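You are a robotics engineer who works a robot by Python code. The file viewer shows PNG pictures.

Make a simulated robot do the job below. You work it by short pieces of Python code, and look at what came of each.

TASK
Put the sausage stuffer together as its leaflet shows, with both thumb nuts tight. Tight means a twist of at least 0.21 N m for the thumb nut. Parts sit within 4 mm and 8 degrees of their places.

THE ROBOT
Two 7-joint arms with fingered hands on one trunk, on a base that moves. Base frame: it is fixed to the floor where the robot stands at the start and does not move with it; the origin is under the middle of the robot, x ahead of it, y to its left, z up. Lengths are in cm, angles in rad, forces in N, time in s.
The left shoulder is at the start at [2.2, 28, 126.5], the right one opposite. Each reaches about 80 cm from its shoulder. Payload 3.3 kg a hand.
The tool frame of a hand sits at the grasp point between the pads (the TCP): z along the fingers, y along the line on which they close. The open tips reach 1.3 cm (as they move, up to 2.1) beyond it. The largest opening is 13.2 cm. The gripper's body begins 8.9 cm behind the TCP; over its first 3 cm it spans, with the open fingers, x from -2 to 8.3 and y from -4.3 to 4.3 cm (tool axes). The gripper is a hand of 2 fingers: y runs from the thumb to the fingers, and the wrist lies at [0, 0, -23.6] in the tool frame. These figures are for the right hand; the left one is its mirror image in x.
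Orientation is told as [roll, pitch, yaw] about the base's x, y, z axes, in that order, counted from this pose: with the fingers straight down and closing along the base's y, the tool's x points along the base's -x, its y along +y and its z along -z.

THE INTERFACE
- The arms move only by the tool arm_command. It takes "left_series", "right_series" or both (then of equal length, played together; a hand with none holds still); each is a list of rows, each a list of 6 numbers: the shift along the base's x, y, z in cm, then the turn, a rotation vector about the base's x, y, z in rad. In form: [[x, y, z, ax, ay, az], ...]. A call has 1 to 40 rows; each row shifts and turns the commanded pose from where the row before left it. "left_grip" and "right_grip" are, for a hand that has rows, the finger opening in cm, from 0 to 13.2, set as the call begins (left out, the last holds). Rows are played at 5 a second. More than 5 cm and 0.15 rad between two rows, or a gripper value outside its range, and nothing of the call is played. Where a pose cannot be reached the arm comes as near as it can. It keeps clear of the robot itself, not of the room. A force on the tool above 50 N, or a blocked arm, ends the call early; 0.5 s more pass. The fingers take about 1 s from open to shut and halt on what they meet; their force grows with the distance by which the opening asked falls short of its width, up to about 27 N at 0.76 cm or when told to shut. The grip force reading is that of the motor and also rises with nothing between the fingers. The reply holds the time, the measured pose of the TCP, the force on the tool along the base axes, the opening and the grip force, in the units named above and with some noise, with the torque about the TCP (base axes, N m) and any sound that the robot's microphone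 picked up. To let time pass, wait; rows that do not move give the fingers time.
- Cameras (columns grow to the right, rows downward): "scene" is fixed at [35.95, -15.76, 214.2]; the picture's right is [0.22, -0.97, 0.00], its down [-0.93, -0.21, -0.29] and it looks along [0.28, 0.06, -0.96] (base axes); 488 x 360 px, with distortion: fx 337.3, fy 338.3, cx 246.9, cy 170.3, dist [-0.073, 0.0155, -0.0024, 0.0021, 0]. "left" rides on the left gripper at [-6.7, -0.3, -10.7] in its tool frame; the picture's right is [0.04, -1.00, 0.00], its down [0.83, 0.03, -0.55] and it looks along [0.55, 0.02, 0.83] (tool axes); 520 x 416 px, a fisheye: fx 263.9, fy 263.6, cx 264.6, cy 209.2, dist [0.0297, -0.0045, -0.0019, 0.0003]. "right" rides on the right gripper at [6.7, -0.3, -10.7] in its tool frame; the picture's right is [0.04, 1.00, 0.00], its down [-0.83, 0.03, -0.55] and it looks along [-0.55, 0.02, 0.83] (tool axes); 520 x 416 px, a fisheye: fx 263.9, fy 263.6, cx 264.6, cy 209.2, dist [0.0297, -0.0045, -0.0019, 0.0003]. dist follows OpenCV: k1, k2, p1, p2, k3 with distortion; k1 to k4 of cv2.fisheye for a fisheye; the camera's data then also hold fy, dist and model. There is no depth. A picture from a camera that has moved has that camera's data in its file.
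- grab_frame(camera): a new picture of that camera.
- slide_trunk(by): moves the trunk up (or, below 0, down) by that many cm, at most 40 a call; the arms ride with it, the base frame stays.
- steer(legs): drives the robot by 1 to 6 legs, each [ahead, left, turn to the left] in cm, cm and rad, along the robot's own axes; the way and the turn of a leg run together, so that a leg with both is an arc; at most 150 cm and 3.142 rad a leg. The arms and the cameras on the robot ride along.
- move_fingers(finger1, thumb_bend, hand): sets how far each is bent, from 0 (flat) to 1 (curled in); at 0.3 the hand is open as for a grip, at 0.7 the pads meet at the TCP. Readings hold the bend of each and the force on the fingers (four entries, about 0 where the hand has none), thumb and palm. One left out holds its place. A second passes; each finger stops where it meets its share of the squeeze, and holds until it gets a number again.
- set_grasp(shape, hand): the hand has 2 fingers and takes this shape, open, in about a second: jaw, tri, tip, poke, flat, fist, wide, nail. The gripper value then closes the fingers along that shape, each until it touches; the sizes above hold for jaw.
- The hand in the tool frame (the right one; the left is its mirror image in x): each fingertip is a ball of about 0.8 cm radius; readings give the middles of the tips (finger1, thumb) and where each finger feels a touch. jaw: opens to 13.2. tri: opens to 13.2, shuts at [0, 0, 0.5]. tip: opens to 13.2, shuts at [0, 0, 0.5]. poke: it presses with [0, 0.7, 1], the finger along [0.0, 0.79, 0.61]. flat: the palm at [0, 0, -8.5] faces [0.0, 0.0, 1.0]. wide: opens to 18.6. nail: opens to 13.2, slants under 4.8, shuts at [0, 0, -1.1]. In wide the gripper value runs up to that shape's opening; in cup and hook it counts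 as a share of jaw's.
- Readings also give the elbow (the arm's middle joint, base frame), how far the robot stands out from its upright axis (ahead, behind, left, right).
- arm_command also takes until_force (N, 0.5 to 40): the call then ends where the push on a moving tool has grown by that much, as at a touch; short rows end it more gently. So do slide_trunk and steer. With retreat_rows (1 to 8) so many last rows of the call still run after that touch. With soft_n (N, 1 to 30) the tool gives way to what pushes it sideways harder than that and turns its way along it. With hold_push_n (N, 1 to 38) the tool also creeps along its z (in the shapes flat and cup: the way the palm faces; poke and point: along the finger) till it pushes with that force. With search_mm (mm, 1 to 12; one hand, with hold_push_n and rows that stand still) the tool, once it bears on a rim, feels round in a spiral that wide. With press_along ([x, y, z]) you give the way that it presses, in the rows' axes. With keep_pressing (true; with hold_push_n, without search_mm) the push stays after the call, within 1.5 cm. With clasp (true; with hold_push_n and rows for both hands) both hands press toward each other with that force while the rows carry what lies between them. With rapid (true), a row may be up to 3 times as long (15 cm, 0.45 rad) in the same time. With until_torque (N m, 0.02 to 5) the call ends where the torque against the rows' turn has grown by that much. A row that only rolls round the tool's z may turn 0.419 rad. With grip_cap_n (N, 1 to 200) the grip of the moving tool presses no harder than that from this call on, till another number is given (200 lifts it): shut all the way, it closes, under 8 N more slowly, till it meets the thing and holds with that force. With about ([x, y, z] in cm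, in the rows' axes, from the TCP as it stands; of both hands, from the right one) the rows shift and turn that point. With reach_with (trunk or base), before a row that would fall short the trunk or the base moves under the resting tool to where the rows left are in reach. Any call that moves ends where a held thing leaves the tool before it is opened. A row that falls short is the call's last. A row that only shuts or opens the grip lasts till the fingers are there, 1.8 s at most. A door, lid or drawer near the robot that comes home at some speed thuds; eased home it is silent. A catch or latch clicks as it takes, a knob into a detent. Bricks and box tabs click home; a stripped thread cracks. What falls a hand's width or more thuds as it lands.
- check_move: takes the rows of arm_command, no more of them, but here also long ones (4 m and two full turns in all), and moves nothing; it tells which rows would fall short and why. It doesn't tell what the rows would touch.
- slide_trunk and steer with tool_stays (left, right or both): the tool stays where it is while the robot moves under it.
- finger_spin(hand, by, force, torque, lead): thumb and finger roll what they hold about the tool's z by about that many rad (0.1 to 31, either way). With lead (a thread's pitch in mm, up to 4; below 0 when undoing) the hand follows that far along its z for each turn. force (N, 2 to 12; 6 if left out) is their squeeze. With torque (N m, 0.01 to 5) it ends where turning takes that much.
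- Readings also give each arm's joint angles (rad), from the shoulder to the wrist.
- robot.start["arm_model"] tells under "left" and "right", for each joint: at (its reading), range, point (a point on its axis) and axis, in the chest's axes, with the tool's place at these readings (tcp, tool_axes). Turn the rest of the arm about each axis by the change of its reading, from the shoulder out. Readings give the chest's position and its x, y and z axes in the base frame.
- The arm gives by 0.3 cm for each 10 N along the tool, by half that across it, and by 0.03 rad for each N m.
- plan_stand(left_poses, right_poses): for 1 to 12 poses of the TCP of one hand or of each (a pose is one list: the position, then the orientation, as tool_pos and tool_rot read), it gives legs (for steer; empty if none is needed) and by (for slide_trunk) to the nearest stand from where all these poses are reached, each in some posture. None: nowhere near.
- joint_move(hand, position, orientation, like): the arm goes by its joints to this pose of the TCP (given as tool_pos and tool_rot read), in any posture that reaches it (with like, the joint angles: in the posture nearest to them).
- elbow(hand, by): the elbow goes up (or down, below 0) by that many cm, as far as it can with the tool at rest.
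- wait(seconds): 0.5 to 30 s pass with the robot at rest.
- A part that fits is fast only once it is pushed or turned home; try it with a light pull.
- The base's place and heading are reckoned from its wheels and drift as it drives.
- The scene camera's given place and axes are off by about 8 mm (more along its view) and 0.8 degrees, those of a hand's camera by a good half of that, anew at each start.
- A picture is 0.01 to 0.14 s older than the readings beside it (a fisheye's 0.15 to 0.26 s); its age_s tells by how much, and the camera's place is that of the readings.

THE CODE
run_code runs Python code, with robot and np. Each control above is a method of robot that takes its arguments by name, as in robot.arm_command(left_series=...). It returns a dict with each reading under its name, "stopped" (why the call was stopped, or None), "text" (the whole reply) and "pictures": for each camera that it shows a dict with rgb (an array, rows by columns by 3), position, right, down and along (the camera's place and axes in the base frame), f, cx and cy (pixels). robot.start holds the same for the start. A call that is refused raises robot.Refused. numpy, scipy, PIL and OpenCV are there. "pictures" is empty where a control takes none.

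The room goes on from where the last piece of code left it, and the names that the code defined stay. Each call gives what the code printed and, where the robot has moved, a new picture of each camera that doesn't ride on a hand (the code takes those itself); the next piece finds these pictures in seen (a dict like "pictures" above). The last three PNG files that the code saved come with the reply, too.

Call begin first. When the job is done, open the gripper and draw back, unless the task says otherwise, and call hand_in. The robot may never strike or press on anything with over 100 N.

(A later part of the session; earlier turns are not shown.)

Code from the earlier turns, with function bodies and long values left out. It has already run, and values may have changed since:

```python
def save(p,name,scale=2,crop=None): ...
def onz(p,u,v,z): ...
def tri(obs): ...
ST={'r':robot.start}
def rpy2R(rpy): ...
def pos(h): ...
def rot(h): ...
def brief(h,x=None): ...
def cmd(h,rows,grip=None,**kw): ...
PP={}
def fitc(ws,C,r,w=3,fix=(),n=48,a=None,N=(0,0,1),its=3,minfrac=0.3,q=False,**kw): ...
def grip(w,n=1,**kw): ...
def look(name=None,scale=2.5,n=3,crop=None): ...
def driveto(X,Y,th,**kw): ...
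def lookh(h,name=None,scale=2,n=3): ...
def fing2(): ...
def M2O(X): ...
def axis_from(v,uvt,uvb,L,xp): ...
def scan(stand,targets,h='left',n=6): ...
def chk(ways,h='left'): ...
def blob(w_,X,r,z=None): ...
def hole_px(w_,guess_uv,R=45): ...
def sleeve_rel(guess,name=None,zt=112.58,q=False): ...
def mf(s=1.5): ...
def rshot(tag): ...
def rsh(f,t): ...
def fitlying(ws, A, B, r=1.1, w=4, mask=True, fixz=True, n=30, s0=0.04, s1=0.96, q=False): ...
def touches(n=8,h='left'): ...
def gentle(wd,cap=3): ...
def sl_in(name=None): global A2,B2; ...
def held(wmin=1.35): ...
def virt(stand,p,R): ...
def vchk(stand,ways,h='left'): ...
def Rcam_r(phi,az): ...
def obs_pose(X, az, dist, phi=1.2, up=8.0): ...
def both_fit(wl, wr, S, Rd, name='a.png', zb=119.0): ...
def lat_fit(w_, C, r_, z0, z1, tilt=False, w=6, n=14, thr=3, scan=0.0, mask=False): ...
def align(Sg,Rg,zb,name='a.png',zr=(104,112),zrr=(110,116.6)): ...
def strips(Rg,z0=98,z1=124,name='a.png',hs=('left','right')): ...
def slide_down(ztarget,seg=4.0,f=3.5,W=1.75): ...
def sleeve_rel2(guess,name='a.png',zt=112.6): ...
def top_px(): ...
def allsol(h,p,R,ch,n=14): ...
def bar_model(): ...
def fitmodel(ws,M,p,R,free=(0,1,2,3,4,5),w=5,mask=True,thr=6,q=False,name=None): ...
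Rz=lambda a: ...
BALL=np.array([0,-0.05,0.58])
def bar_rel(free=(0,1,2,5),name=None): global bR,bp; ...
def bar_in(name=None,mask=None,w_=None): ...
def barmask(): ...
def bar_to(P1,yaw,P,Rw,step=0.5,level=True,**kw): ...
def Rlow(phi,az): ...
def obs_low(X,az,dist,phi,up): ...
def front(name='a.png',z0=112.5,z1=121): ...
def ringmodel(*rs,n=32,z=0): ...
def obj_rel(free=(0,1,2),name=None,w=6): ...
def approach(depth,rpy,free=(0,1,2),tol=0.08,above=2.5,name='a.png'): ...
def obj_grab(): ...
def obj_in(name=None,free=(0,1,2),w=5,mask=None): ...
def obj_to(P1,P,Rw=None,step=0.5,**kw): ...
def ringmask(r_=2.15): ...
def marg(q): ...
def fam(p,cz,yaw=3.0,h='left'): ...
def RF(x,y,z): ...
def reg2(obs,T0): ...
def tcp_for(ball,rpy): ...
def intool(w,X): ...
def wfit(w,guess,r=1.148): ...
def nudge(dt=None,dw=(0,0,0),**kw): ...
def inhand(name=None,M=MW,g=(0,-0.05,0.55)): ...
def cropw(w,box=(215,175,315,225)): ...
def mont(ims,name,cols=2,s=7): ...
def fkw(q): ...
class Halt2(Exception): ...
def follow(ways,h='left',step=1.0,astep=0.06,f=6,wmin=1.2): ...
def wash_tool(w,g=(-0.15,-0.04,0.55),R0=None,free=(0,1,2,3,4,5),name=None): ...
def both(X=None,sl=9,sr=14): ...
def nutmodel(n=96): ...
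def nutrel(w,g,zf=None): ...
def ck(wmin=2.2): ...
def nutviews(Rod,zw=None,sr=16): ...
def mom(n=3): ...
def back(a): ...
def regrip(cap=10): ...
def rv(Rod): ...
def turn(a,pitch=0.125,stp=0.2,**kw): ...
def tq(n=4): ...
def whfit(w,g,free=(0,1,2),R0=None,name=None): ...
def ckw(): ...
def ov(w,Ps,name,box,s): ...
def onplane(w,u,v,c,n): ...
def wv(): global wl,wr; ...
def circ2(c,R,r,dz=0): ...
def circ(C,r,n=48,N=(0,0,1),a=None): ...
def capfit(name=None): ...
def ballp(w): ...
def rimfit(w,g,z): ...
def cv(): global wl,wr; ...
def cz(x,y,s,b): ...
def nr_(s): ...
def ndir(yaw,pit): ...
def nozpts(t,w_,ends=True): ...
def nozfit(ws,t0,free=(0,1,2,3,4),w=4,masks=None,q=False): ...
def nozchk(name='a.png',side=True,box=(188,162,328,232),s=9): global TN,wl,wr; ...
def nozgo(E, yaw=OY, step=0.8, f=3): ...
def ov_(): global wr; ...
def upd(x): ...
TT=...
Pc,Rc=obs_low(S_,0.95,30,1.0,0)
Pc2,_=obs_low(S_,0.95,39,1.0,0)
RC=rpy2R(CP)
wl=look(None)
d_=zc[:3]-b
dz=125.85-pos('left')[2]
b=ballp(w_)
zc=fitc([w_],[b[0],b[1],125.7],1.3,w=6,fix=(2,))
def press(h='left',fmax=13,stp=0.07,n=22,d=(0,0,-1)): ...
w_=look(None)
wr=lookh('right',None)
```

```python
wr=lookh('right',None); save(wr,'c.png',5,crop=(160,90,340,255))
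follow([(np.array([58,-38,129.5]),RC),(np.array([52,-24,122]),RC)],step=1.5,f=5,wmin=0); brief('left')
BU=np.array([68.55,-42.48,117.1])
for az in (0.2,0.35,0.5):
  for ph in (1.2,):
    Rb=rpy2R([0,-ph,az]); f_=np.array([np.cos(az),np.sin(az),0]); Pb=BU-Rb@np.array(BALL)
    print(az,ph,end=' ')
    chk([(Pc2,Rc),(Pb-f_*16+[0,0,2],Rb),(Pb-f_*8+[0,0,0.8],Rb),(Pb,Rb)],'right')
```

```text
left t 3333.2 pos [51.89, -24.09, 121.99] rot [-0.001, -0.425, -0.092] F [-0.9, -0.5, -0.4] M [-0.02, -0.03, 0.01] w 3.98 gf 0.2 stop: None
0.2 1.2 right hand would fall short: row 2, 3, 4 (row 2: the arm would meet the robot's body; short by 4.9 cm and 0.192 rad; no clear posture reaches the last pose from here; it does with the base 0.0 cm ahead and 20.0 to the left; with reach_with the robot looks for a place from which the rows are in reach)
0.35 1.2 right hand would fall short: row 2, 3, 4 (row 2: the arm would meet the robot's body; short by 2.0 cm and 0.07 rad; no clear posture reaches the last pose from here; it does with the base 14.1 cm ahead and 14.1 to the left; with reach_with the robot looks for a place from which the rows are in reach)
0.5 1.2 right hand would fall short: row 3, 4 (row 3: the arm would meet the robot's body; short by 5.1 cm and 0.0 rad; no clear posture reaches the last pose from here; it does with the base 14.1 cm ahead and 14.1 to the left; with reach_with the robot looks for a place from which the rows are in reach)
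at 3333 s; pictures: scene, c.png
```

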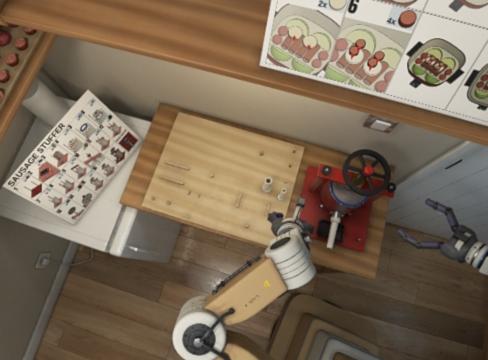

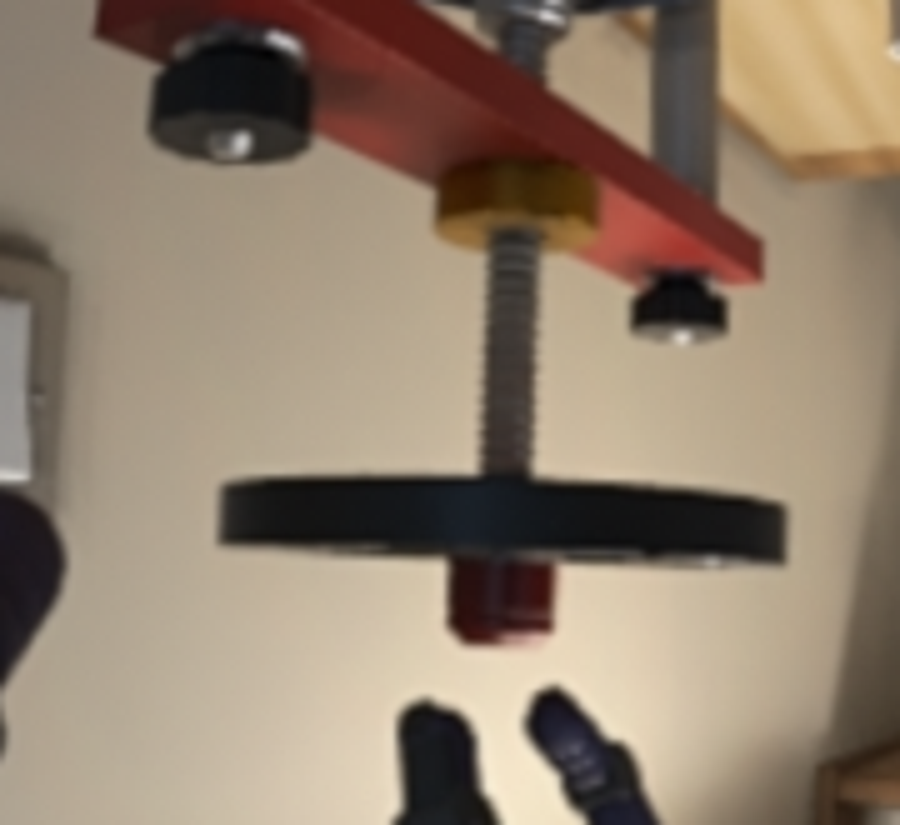

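```python
Rq=rpy2R([0,-1.05,0.7])
chk([(Pc2,Rc),(np.array([44,-67,122]),Rq)],'right')
follow([(Pc2,Rc),(np.array([44,-67,122]),Rq)],'right',step=2.0,astep=0.08,f=6,wmin=0); brief('right')
driveto(6.5,-40,-0.24,until_force=10); brief('left'); brief('right')
wl=look('a.png',2); wr=lookh('right','b.png',2)
```

```text
every row is in reach
right t 3341.7 pos [43.95, -66.82, 122.03] rot [-0.004, -1.049, 0.708] F [-0.4, -0.1, 0.2] M [0.01, -0.02, -0.01] w 10.03 gf 0.0 stop: None
drive None [6.44, -40.3, -0.235]
left t 3347.2 pos [56.31, -3.95, 122.21] rot [0.0, -0.426, -0.118] F [0.5, -0.6, -0.3] M [0.0, 0.01, -0.04] w 3.98 gf 0.0 stop: None
right t 3347.2 pos [47.3, -46.54, 122.1] rot [-0.005, -1.049, 0.686] F [-0.2, 0.1, -0.5] M [0.0, 0.04, 0.03] w 10.03 gf 0.1 stop: None
at 3348 s; pictures: scene, a.png, b.png
```

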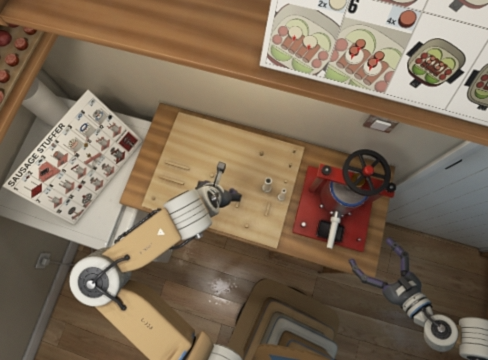

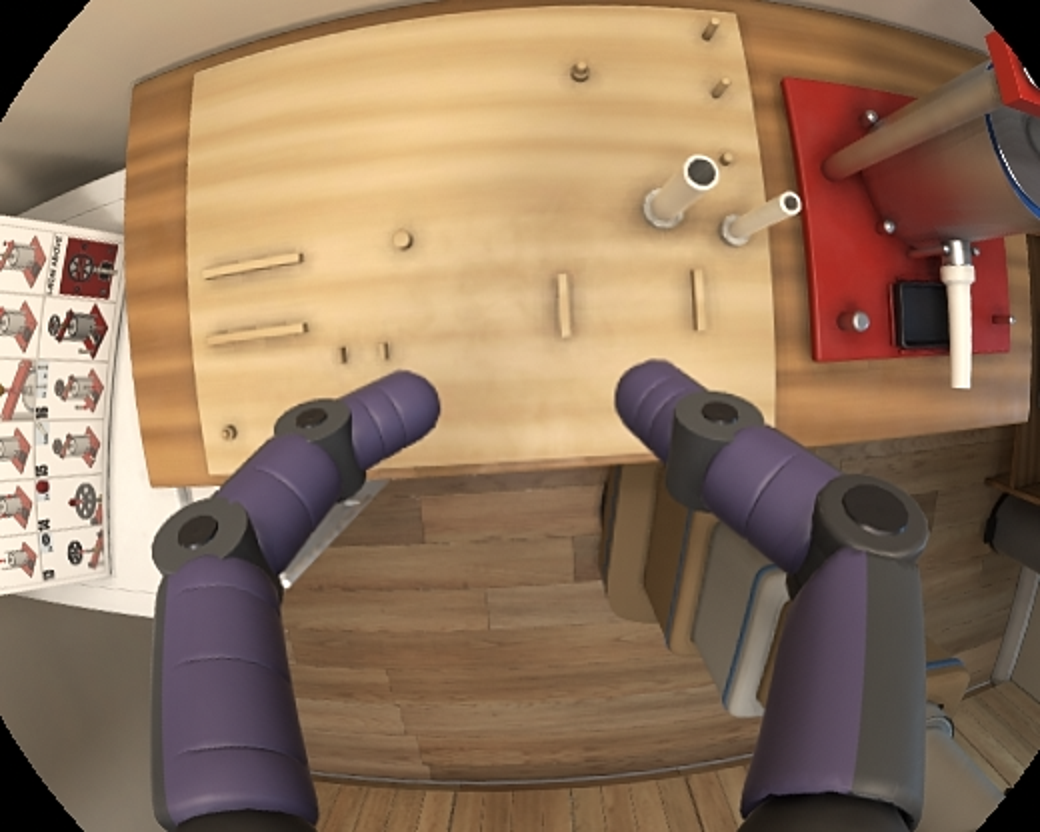

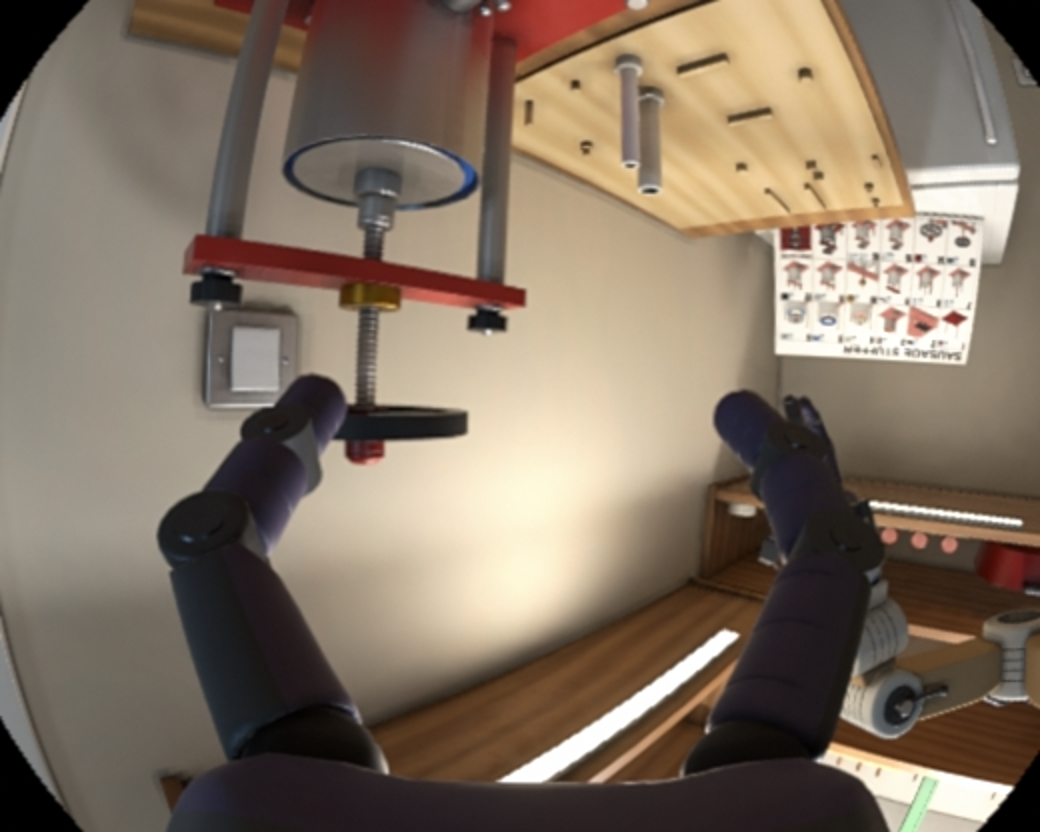

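```python
TT=reg2([(wl,'pegL',861,321),(wl,'thick',701,172),(wl,'thin',790,203),(wl,'pNL',888,227),(wl,'pinL',946,247)],TT)
S_=M2O(PP['SP']); print(S_)
BU=np.array([S_[0],S_[1],117.1])
az=0.3; Rb=rpy2R([0,-1.2,az]); f_=np.array([np.cos(az),np.sin(az),0]); Pb=BU-Rb@np.array(BALL)
chk([(Pb-f_*16+[0,0,2],Rb),(Pb-f_*8+[0,0,0.8],Rb),(Pb,Rb)],'right')
follow([(np.array([S_[0]-0.5,-22,121]),rpy2R([0,-0.5,-0.1]))],step=2,f=5,wmin=0)
follow([(Pb-f_*16+[0,0,2],Rb),(Pb-f_*9+[0,0,0.9],Rb)],'right',step=1.5,astep=0.06,f=5,wmin=0); cmd('right',[[0]*6]*4,grip=3.0); brief('right')
wl=look('a.png',2); wr=lookh('right','b.png',2)
```

```text
T [-1.475 -0.961  0.004 -0.299] res [ 1.2  0.6  0.   0.3 -0.  -1.4 -0.2 -0.  -0.9  0.2]
[ 68.691 -42.269 124.852]
every row is in reach
right t 3367.3 pos [59.55, -45.27, 118.25] rot [-0.007, -1.198, 0.309] F [0.4, -0.2, -0.2] M [0.02, -0.03, 0.02] w 3.02 gf 0.0 stop: None
at 3368 s; pictures: scene, a.png, b.png
```

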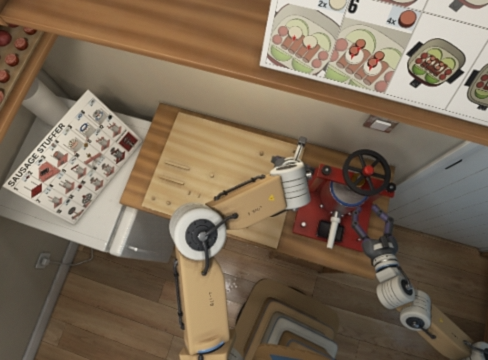

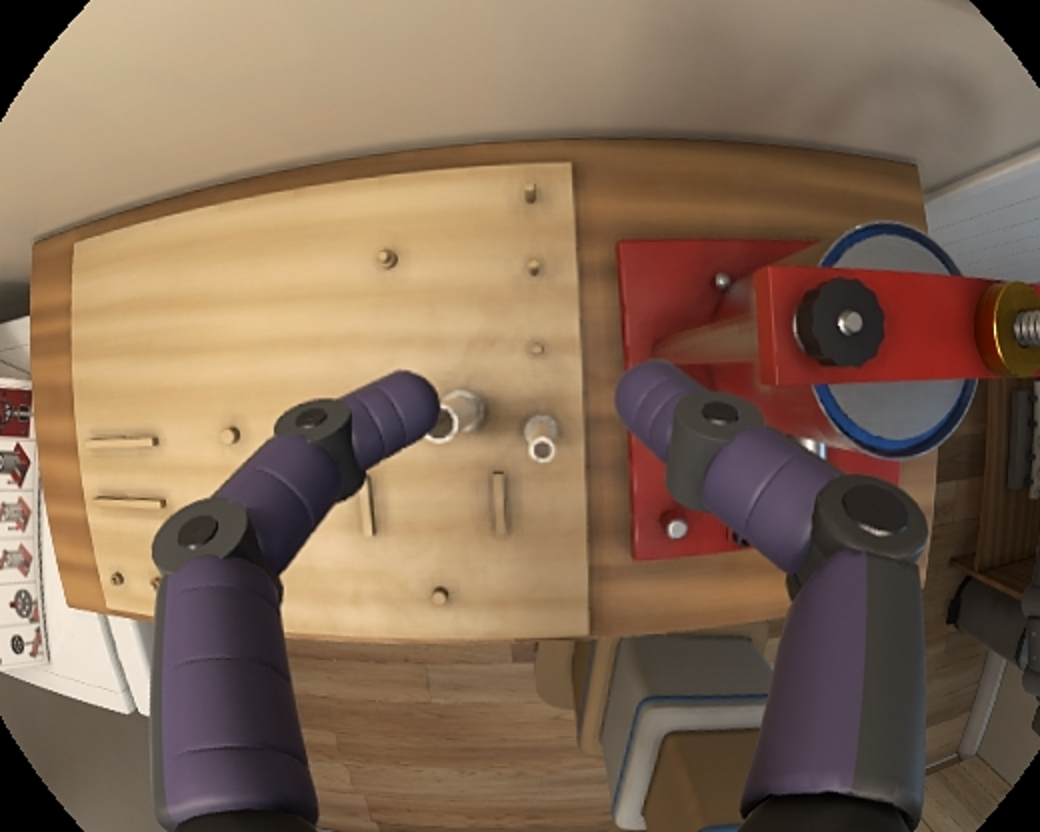

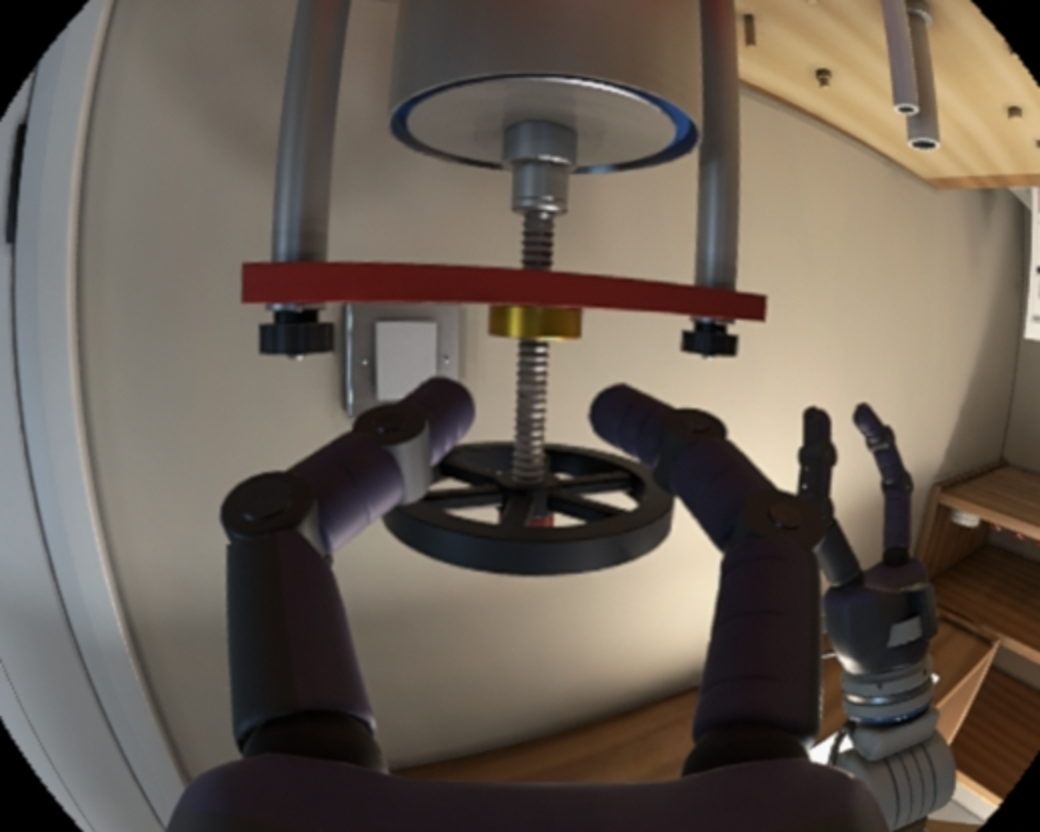

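```python
Bt,res=tri([(wl,1022/2,327/2),(wr,535/2,336/2)]); print(Bt,res)
bR=lambda: pos('right')+rot('right')@np.array(BALL)
tg=Bt+[0,0,0.8+0.7]
d_=tg-f_*2.5-bR()
cmd('right',[list(d_/10)+[0,0,0]]*10+[[0]*6]*2,grip=2.4,until_force=3); brief('right')
wl=look(None); wr=lookh('right',None); save(wl,'a.png',6,crop=(420,100,520,240)); save(wr,'b.png',4,crop=(140,110,400,310))
```

```text
[ 68.59 -41.83 116.7 ] [0.01, 0.01]
right t 3371.6 pos [65.71, -42.47, 118.37] rot [-0.007, -1.198, 0.309] F [-0.7, -0.3, -0.1] M [0.0, -0.02, 0.02] w 2.45 gf 0.1 stop: None
at 3373 s; pictures: scene, a.png, b.png
```

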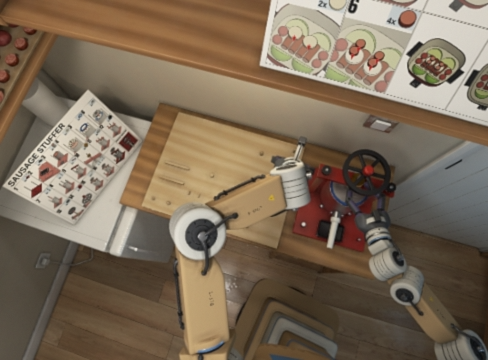

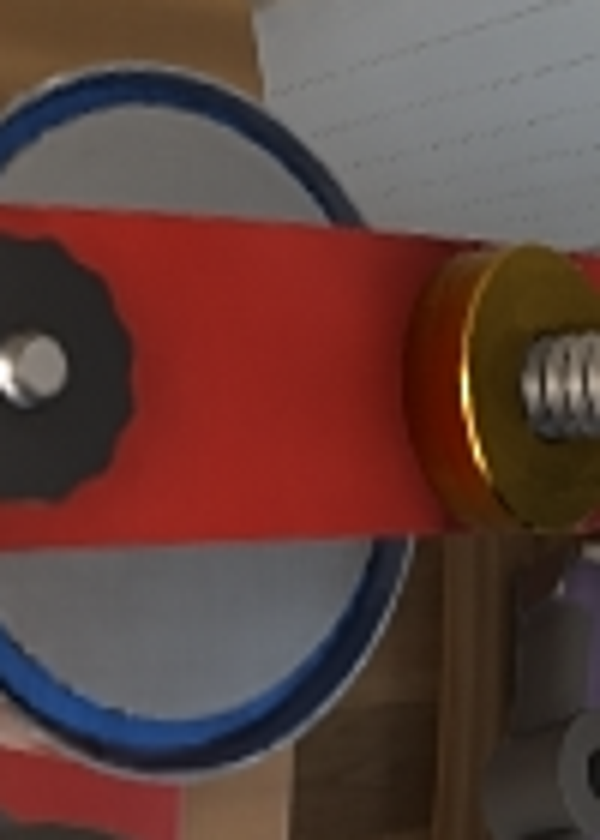

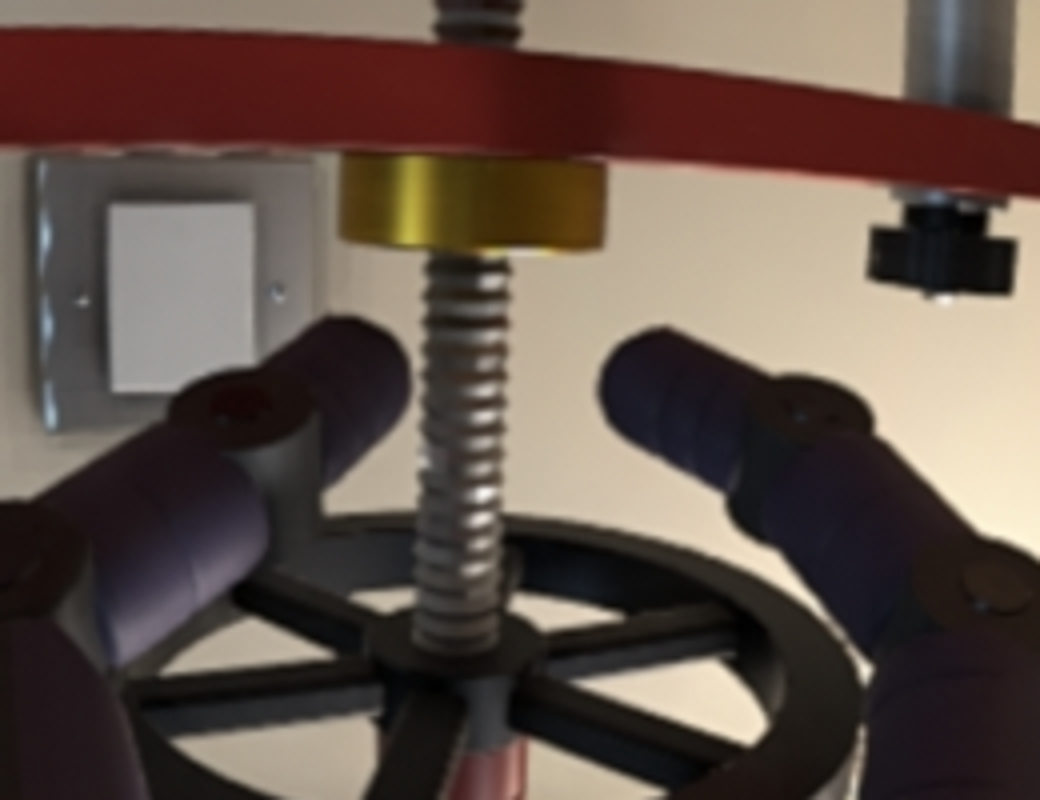

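```python
l_=np.array([-f_[1],f_[0],0])
cmd('right',[list(-l_*0.28)+[0,0,0]]*2+[[0]*6],grip=1.9,until_force=3)
cmd('right',[list(f_*0.23+[0,0,-0.03])+[0,0,0]]*10+[[0]*6]*2,until_force=3); brief('right')
wl=look(None); wr=lookh('right',None); save(wl,'a.png',6,crop=(420,100,520,240)); save(wr,'b.png',4,crop=(140,110,400,310))
```

```text
right t 3376.2 pos [68.28, -42.49, 118.05] rot [-0.007, -1.198, 0.309] F [-1.0, -0.6, 0.4] M [-0.02, 0.0, 0.02] w 1.96 gf 0.1 stop: None
at 3377 s; pictures: scene, a.png, b.png
```

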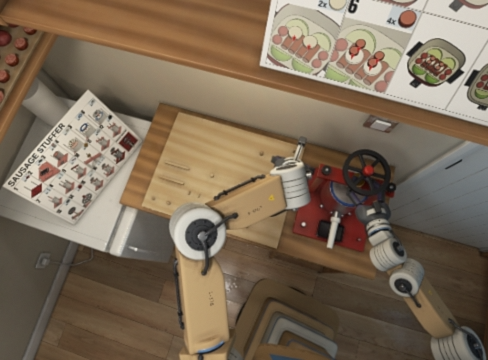

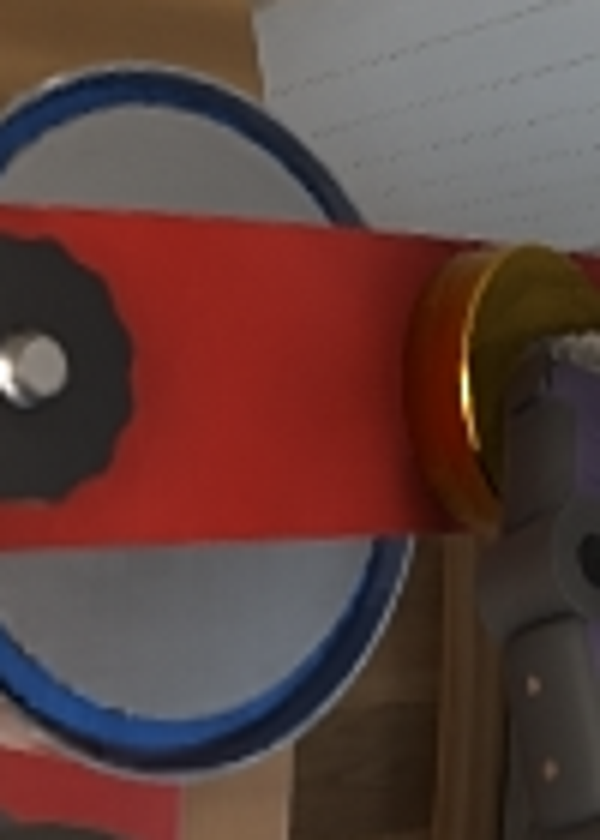

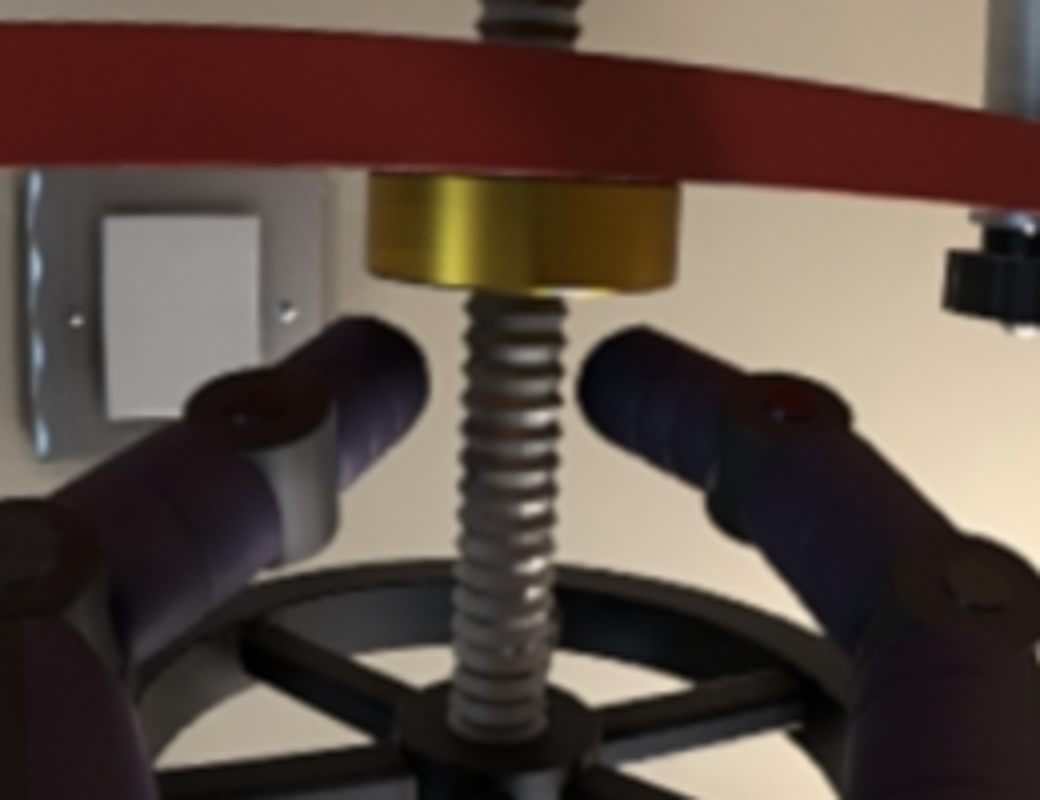

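```python
cmd('right',[list(l_*0.13)+[0,0,0]]+[[0]*6]*3,grip=1.58,until_force=3)
cmd('right',[[0,0,-0.1,0,0,0]]*9+[[0]*6]*2,until_force=2.5); brief('right')
press('right',fmax=13.5)
wl=look(None); wr=lookh('right',None); save(wl,'a.png',6,crop=(420,100,520,240)); save(wr,'b.png',4,crop=(140,110,400,310))
```

```text
right t 3380.9 pos [68.26, -42.32, 117.48] rot [-0.007, -1.198, 0.309] F [-0.2, -0.4, 0.3] M [-0.02, -0.01, 0.04] w 1.54 gf 0.1 stop: stopped in row 9 (right hand): the force on the tool changed by as much as was asked; the commanded pose now lies on the row's line, as far along as the tool got
push [2.1, 4.6, 4.7, 6.7, 6.3, 8.3, 10.4, 10.5, 11.8, 13.8] F [-0.96 -1.96 13.8 ] pos [ 68.   -42.23 117.41] touch [None, [0.46, -1.68, 1.34]]
at 3392 s; pictures: scene, a.png, b.png
```

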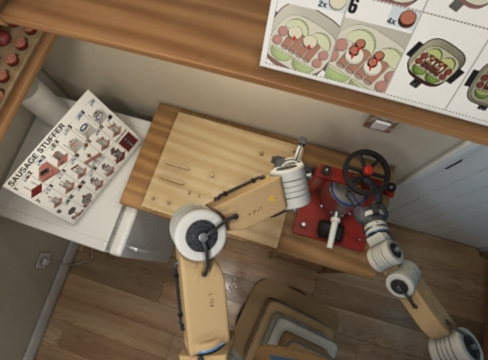

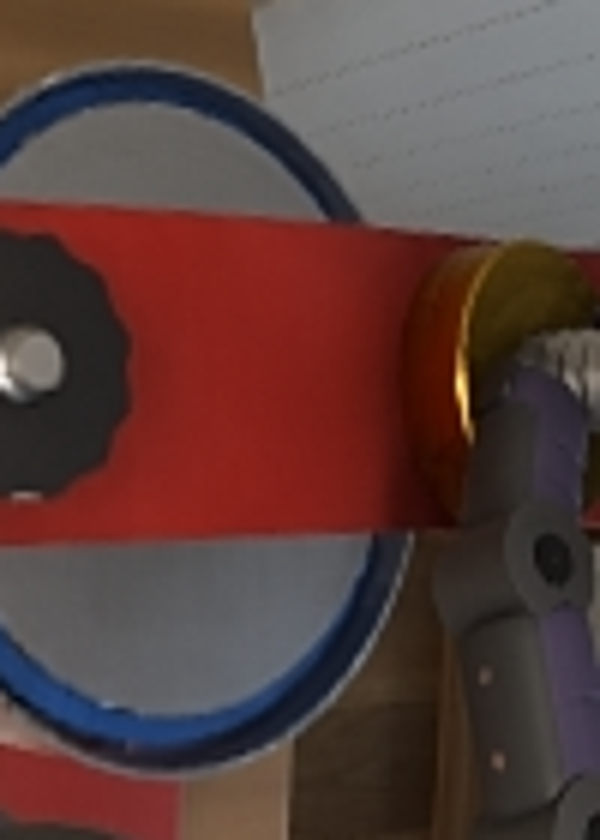

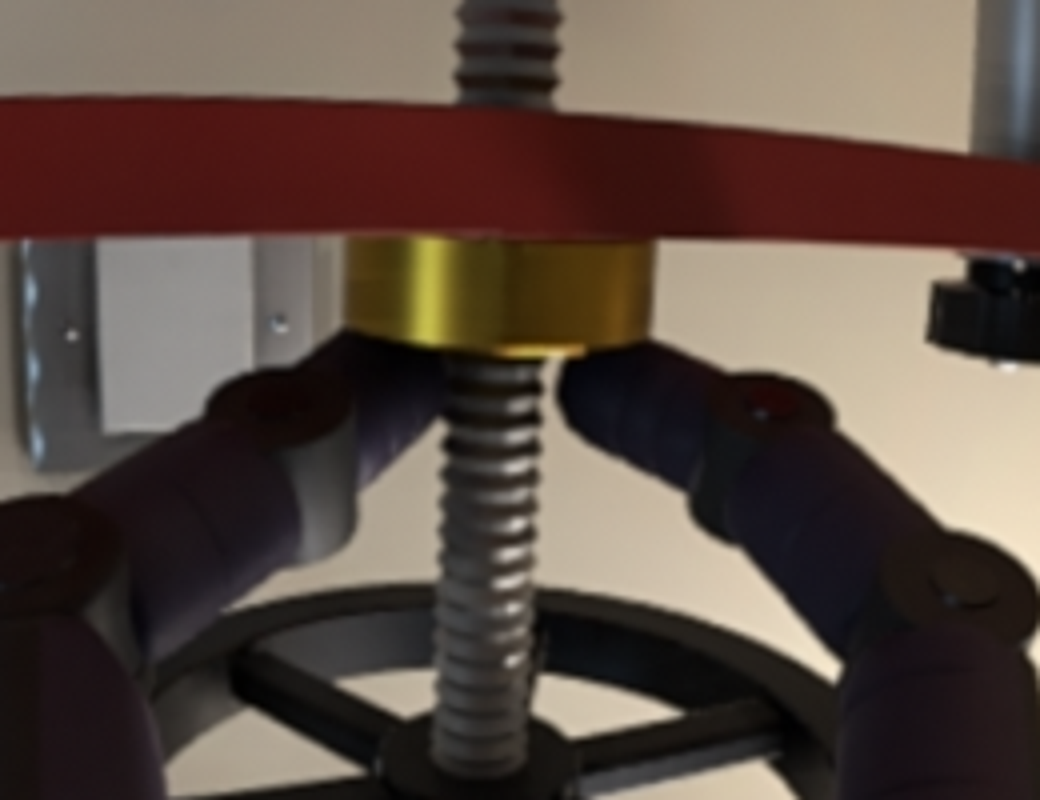

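```python
cmd('right',[[0,0,0.15,0,0,0]]*5+[[0]*6]*2); brief('right')
cmd('right',[[0,0,0.1,0,0,0]]*3+[[0]*6]*2,grip=2.6); brief('right')
cmd('right',[list(-f_*0.5+[0,0,0.02])+[0,0,0]]*20+[[0]*6]*2,until_force=3); brief('right')
wr=lookh('right','b.png',2)
follow([(pos('right')-f_*9+[0,-6,0],Rb),(RF(45,-18,114),rpy2R([0,-0.9,0.3]))],'right',step=2,astep=0.06,f=6,wmin=0); cmd('right',[[0]*6]*3,grip=10); brief('right')
```

```text
right t 3393.8 pos [68.1, -42.26, 117.33] rot [0.002, -1.203, 0.296] F [-0.6, -0.3, -0.4] M [0.02, -0.01, 0.02] w 1.61 gf 0.0 stop: None
right t 3395.1 pos [68.12, -42.2, 117.91] rot [0.002, -1.203, 0.295] F [0.2, -0.5, -0.3] M [-0.01, -0.03, 0.02] w 2.45 gf 0.0 stop: None
right t 3399.9 pos [58.53, -45.3, 118.35] rot [0.0, -1.202, 0.297] F [0.3, 0.5, 0.5] M [0.01, -0.01, 0.01] w 2.45 gf 0.0 stop: None
right t 3415.4 pos [45.93, -68.39, 114.18] rot [0.007, -0.905, 0.295] F [-0.5, -0.4, -0.6] M [-0.01, -0.04, 0.01] w 9.72 gf 0.0 stop: None
at 3415 s; pictures: scene, b.png
```

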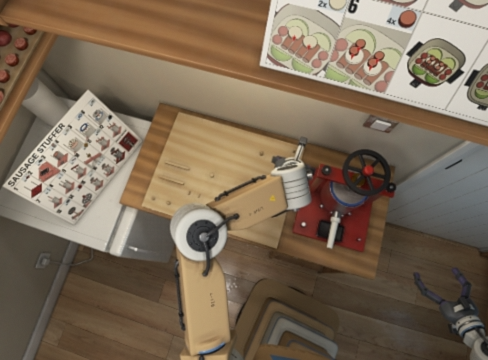

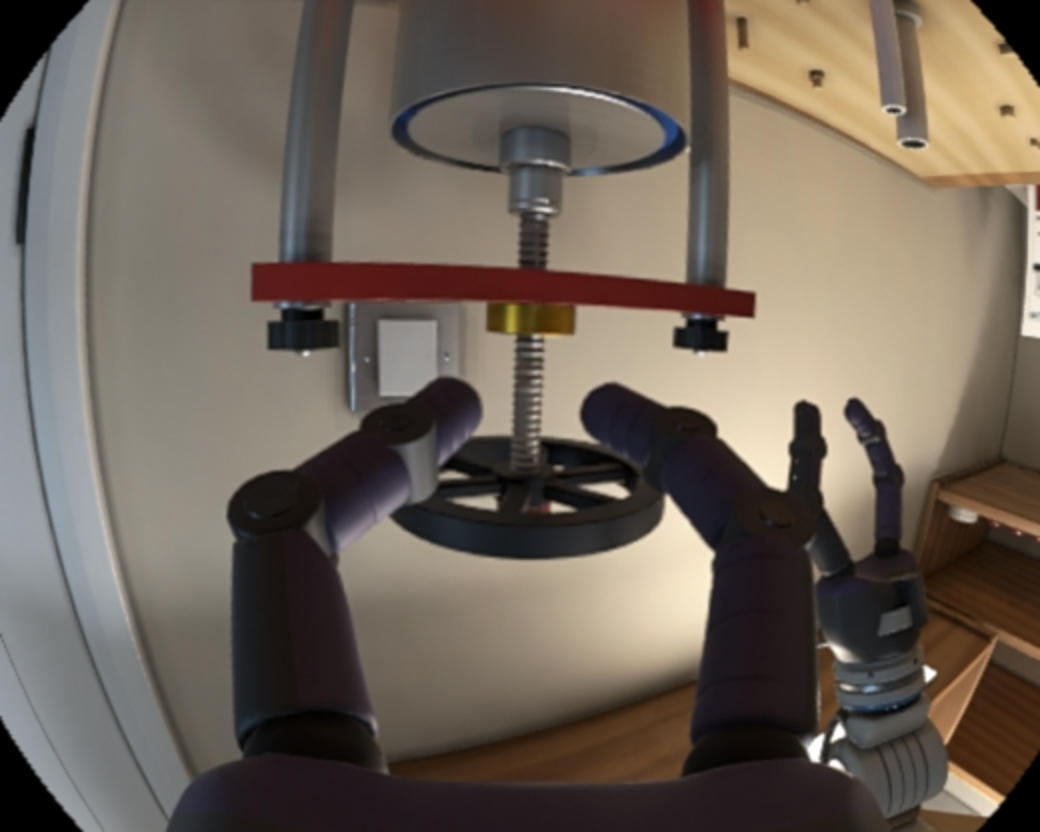

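```python
TP=[0,-0.42,-0.07]; RT=rpy2R(TP)
tc=np.array([55.6,-40.9,92.9])
ways=[(np.array([54,-22,119]),RT),(np.array([53,-40.7,110]),RT),(tcp_for(tc+[0,0,8],TP),RT)]
chk(ways+[(tcp_for(tc,TP),RT)])
follow(ways,step=2,f=5,wmin=0); cmd('left',[[0]*6]*3,grip=4.2); brief('left')
wl=look('a.png',2)
```

```text
every row is in reach
left t 3436.4 pos [55.38, -40.86, 101.39] rot [0.002, -0.417, -0.07] F [0.7, 0.1, 0.1] M [-0.01, -0.02, -0.04] w 4.34 gf 0.1 stop: None
at 3437 s; pictures: scene, a.png
```

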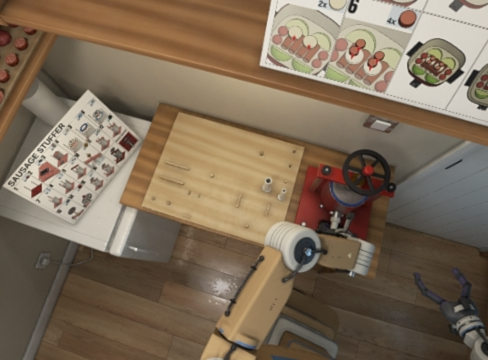

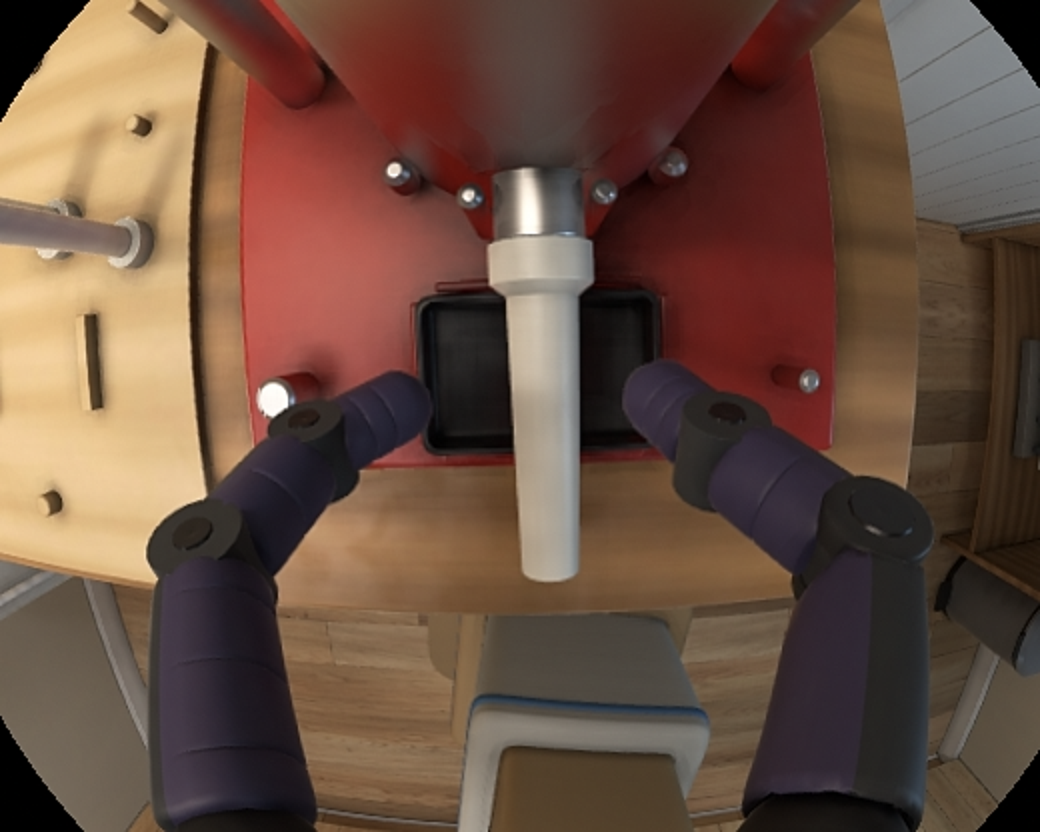

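```python
TT=reg2([(wl,'pegL',274,399),(wl,'pegR',810,380),(wl,'pinL',469,195),(wl,'pinR',604,191),(wl,'pNL',397,171),(wl,'pNR',673,162)],TT)
cs=np.array([np.array(onz(wl,u/2,v/2,93.1)).reshape(-1) for u,v in ((417,372),(664,370),(480,293),(600,289),(480,455),(600,453))]); print(cs.round(2))
tc=np.array([(cs[2:,0]).mean(),cs[:2,1].mean(),93]); print(tc)
TNo=nozfit([wl],[60.9,-41.7,96.7,-0.07,0],w=7); print('nozzle y at tray centre',TNo[1]+np.tan(TNo[3])*(tc[0]-TNo[0]))
b=ballp(wl); d_=tc-b
cmd('left',[[d_[0],d_[1],0,0,0,0]]+[[0,0,-0.5,0,0,0]]*13+[[0]*6]*2,grip=4.0,until_force=3); brief('left')
wl=look('a.png',2)
```

```text
T [-0.917 -0.836 -0.021  0.059] res [-1.1  0.3 -0.2 -0.4  1.  -0.3  0.3  0.2  0.   0.  -0.5  0.2]
[[ 56.13 -36.73  93.1 ]
 [ 55.24 -45.89  93.1 ]
 [ 58.74 -39.41  93.1 ]
 [ 58.43 -43.78  93.1 ]
 [ 52.74 -38.7   93.1 ]
 [ 52.35 -43.22  93.1 ]]
[ 55.566 -41.311  93.   ]
plug end [ 61.05 -41.76  96.64] yaw -0.071 pitch -0.002 [69] 0.18
nozzle y at tray centre -41.36866095537792
left t 3440.4 pos [55.43, -41.29, 95.01] rot [0.002, -0.417, -0.07] F [0.5, 0.5, -0.5] M [-0.01, -0.02, 0.0] w 3.98 gf 0.1 stop: None
at 3441 s; pictures: scene, a.png
```

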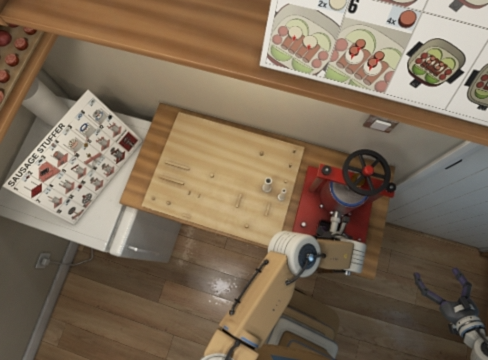

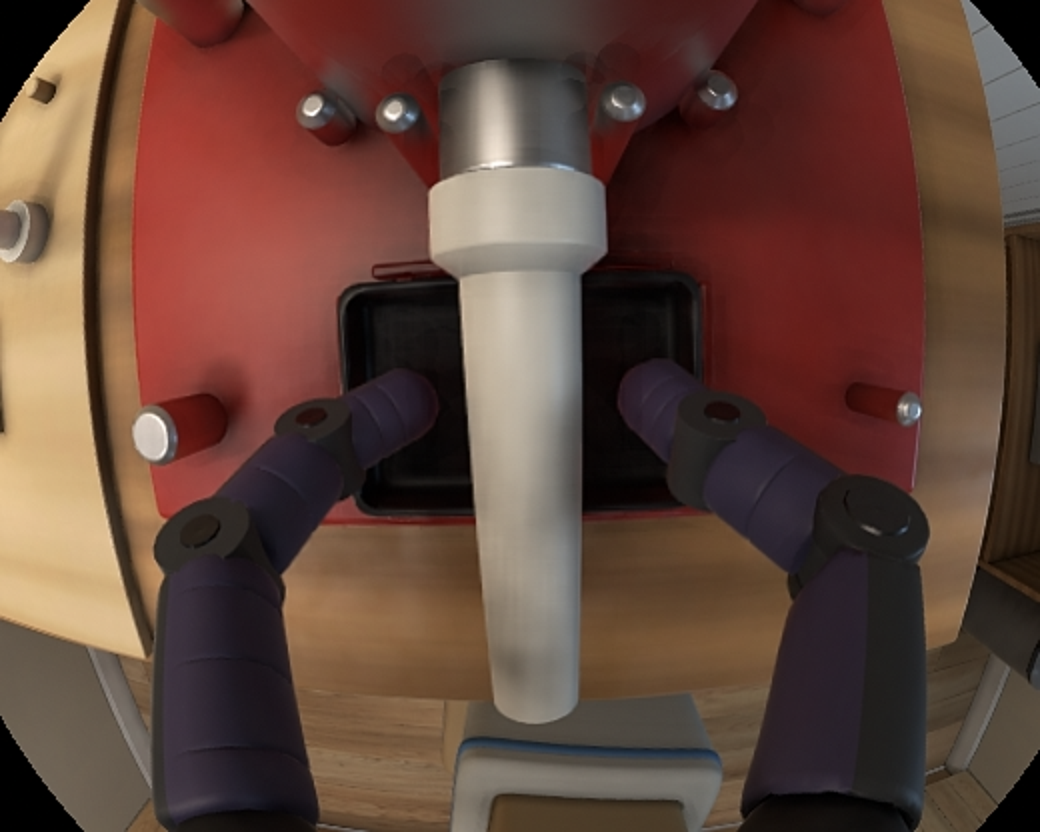

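```python
grip(3.5,3)
cmd('left',[[0,0,-0.15,0,0,0]]*14+[[0]*6]*2,until_force=2.5); brief('left')
press('left',fmax=12.5)
wl=look('a.png',2)
cmd('left',[[0,0,0.15,0,0,0]]*6+[[0]*6]); 
cmd('left',[[0,0,0.5,0,0,0]]*2+[[0]*6]*2,grip=4.2)
cmd('left',[[-0.1,0,0.6,0,0,0]]*14+[[0]*6]*2,until_force=3); brief('left')
wl=look('b.png',2)
```

```text
left t 3444.6 pos [55.42, -41.29, 93.66] rot [0.002, -0.417, -0.07] F [0.4, 0.3, 1.4] M [-0.03, 0.01, -0.02] w 3.52 gf 0.0 stop: stopped in row 11 (left hand): the force on the tool changed by as much as was asked; the commanded pose now lies on the row's line, as far along as the tool got
push [1.6, 3.8, 6.2, 8.7, 9.7, 12.0, 14.6] F [-1.66  1.42 14.63] pos [ 55.44 -41.27  93.66] touch [[0.52, 2.44, 1.44], [0.47, -2.85, 1.4]]
left t 3458.3 pos [54.11, -41.29, 103.47] rot [0.001, -0.418, -0.072] F [-0.3, 0.3, 0.0] M [0.01, 0.0, 0.0] w 4.07 gf 0.1 stop: None
at 3459 s; pictures: scene, a.png, b.png
```

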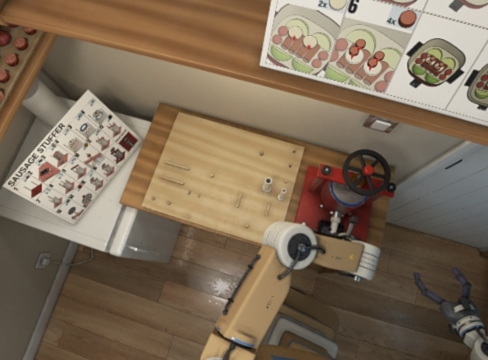

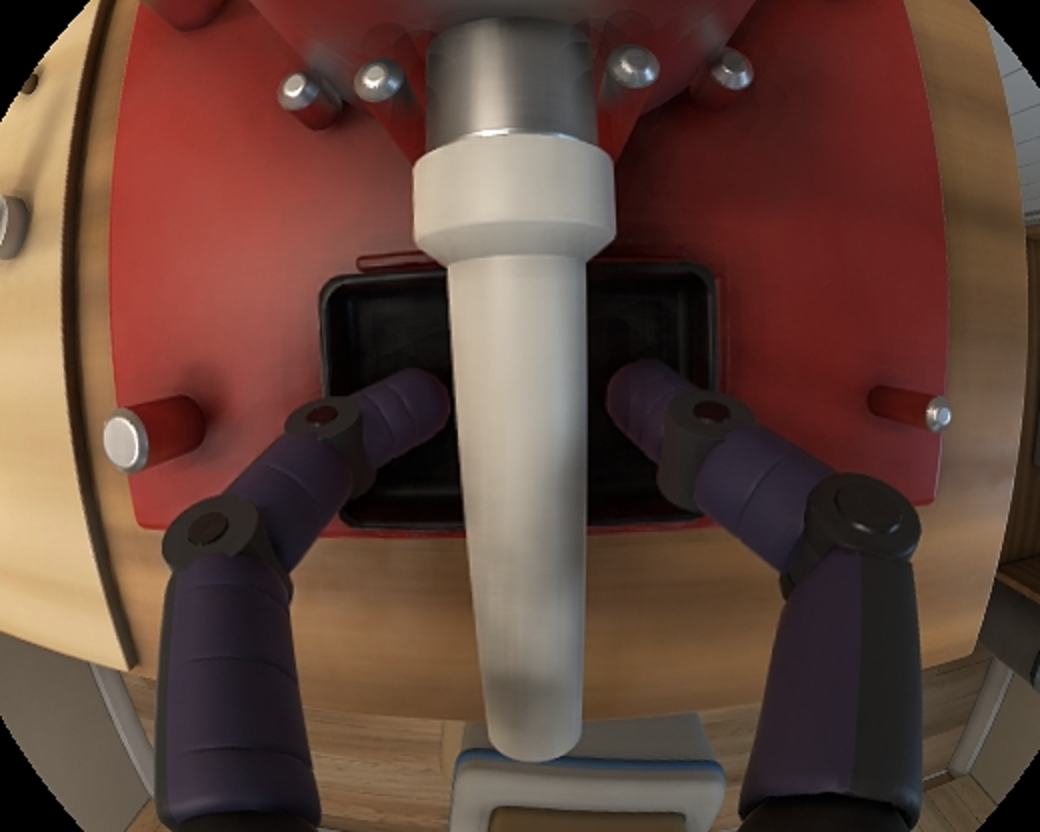

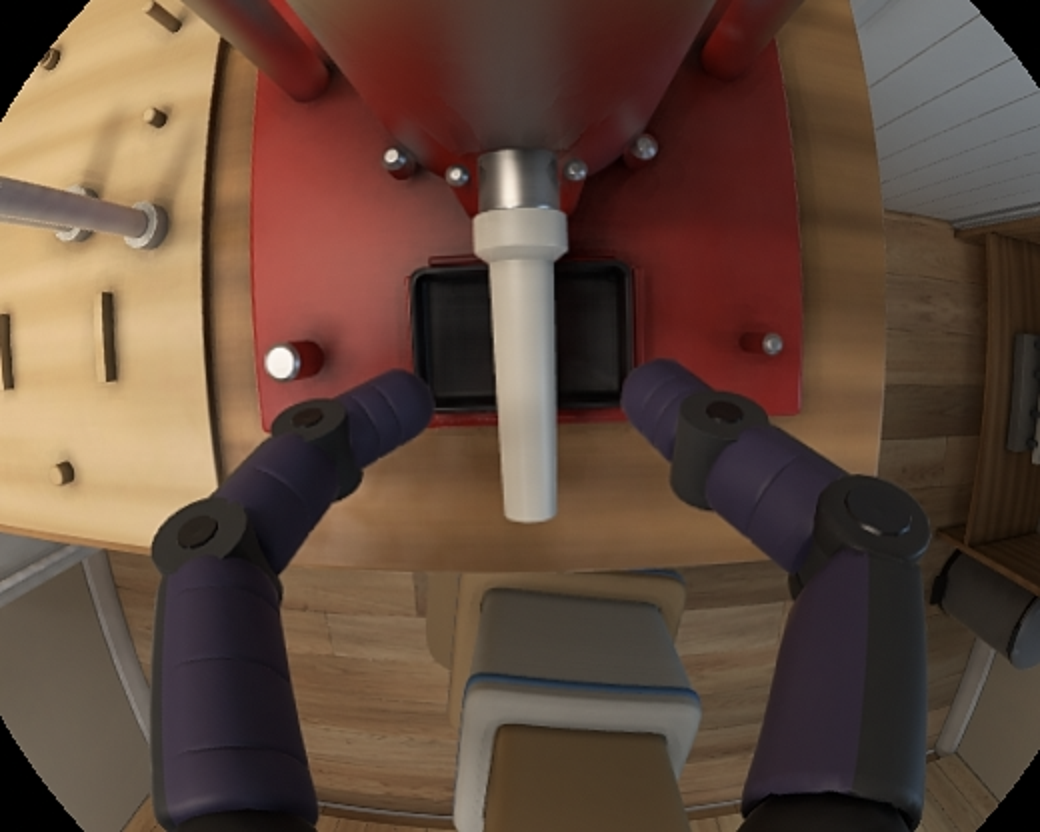

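```python
th_=M2O(PP['thin']); tk_=M2O(PP['thick']); pL=M2O(PP['pegL']); pR=M2O(PP['pegR']); print(th_,tk_,pL,pR)
for az in (0.3,-0.48):
    SPp=[0,-0.535,az]; RS=rpy2R(SPp); R2_=rpy2R([0,-0.535,-0.2])
    print(az,end=' ')
    chk([(np.array([53,-41,110]),RT),(np.array([55,-24,110]),RS),(tcp_for(th_+[0,0,6],SPp),RS),(tcp_for(th_+[0,0,-1.4],SPp),RS),(tcp_for(th_+[0,0,4],SPp),RS),(np.array([55,-24,110]),RS),(np.array([54,-41,110]),R2_),(np.array([pR[0],pR[1],108]),R2_),(np.array([pR[0],pR[1],101.5]),R2_)])
```

```text
[ 65.045 -22.056 101.751] [ 67.329 -16.211 101.757] [ 55.906 -31.322  94.563] [ 54.526 -51.378  94.179]
0.3 every row is in reach
-0.48 every row is in reach
at 3459 s; pictures: scene
```

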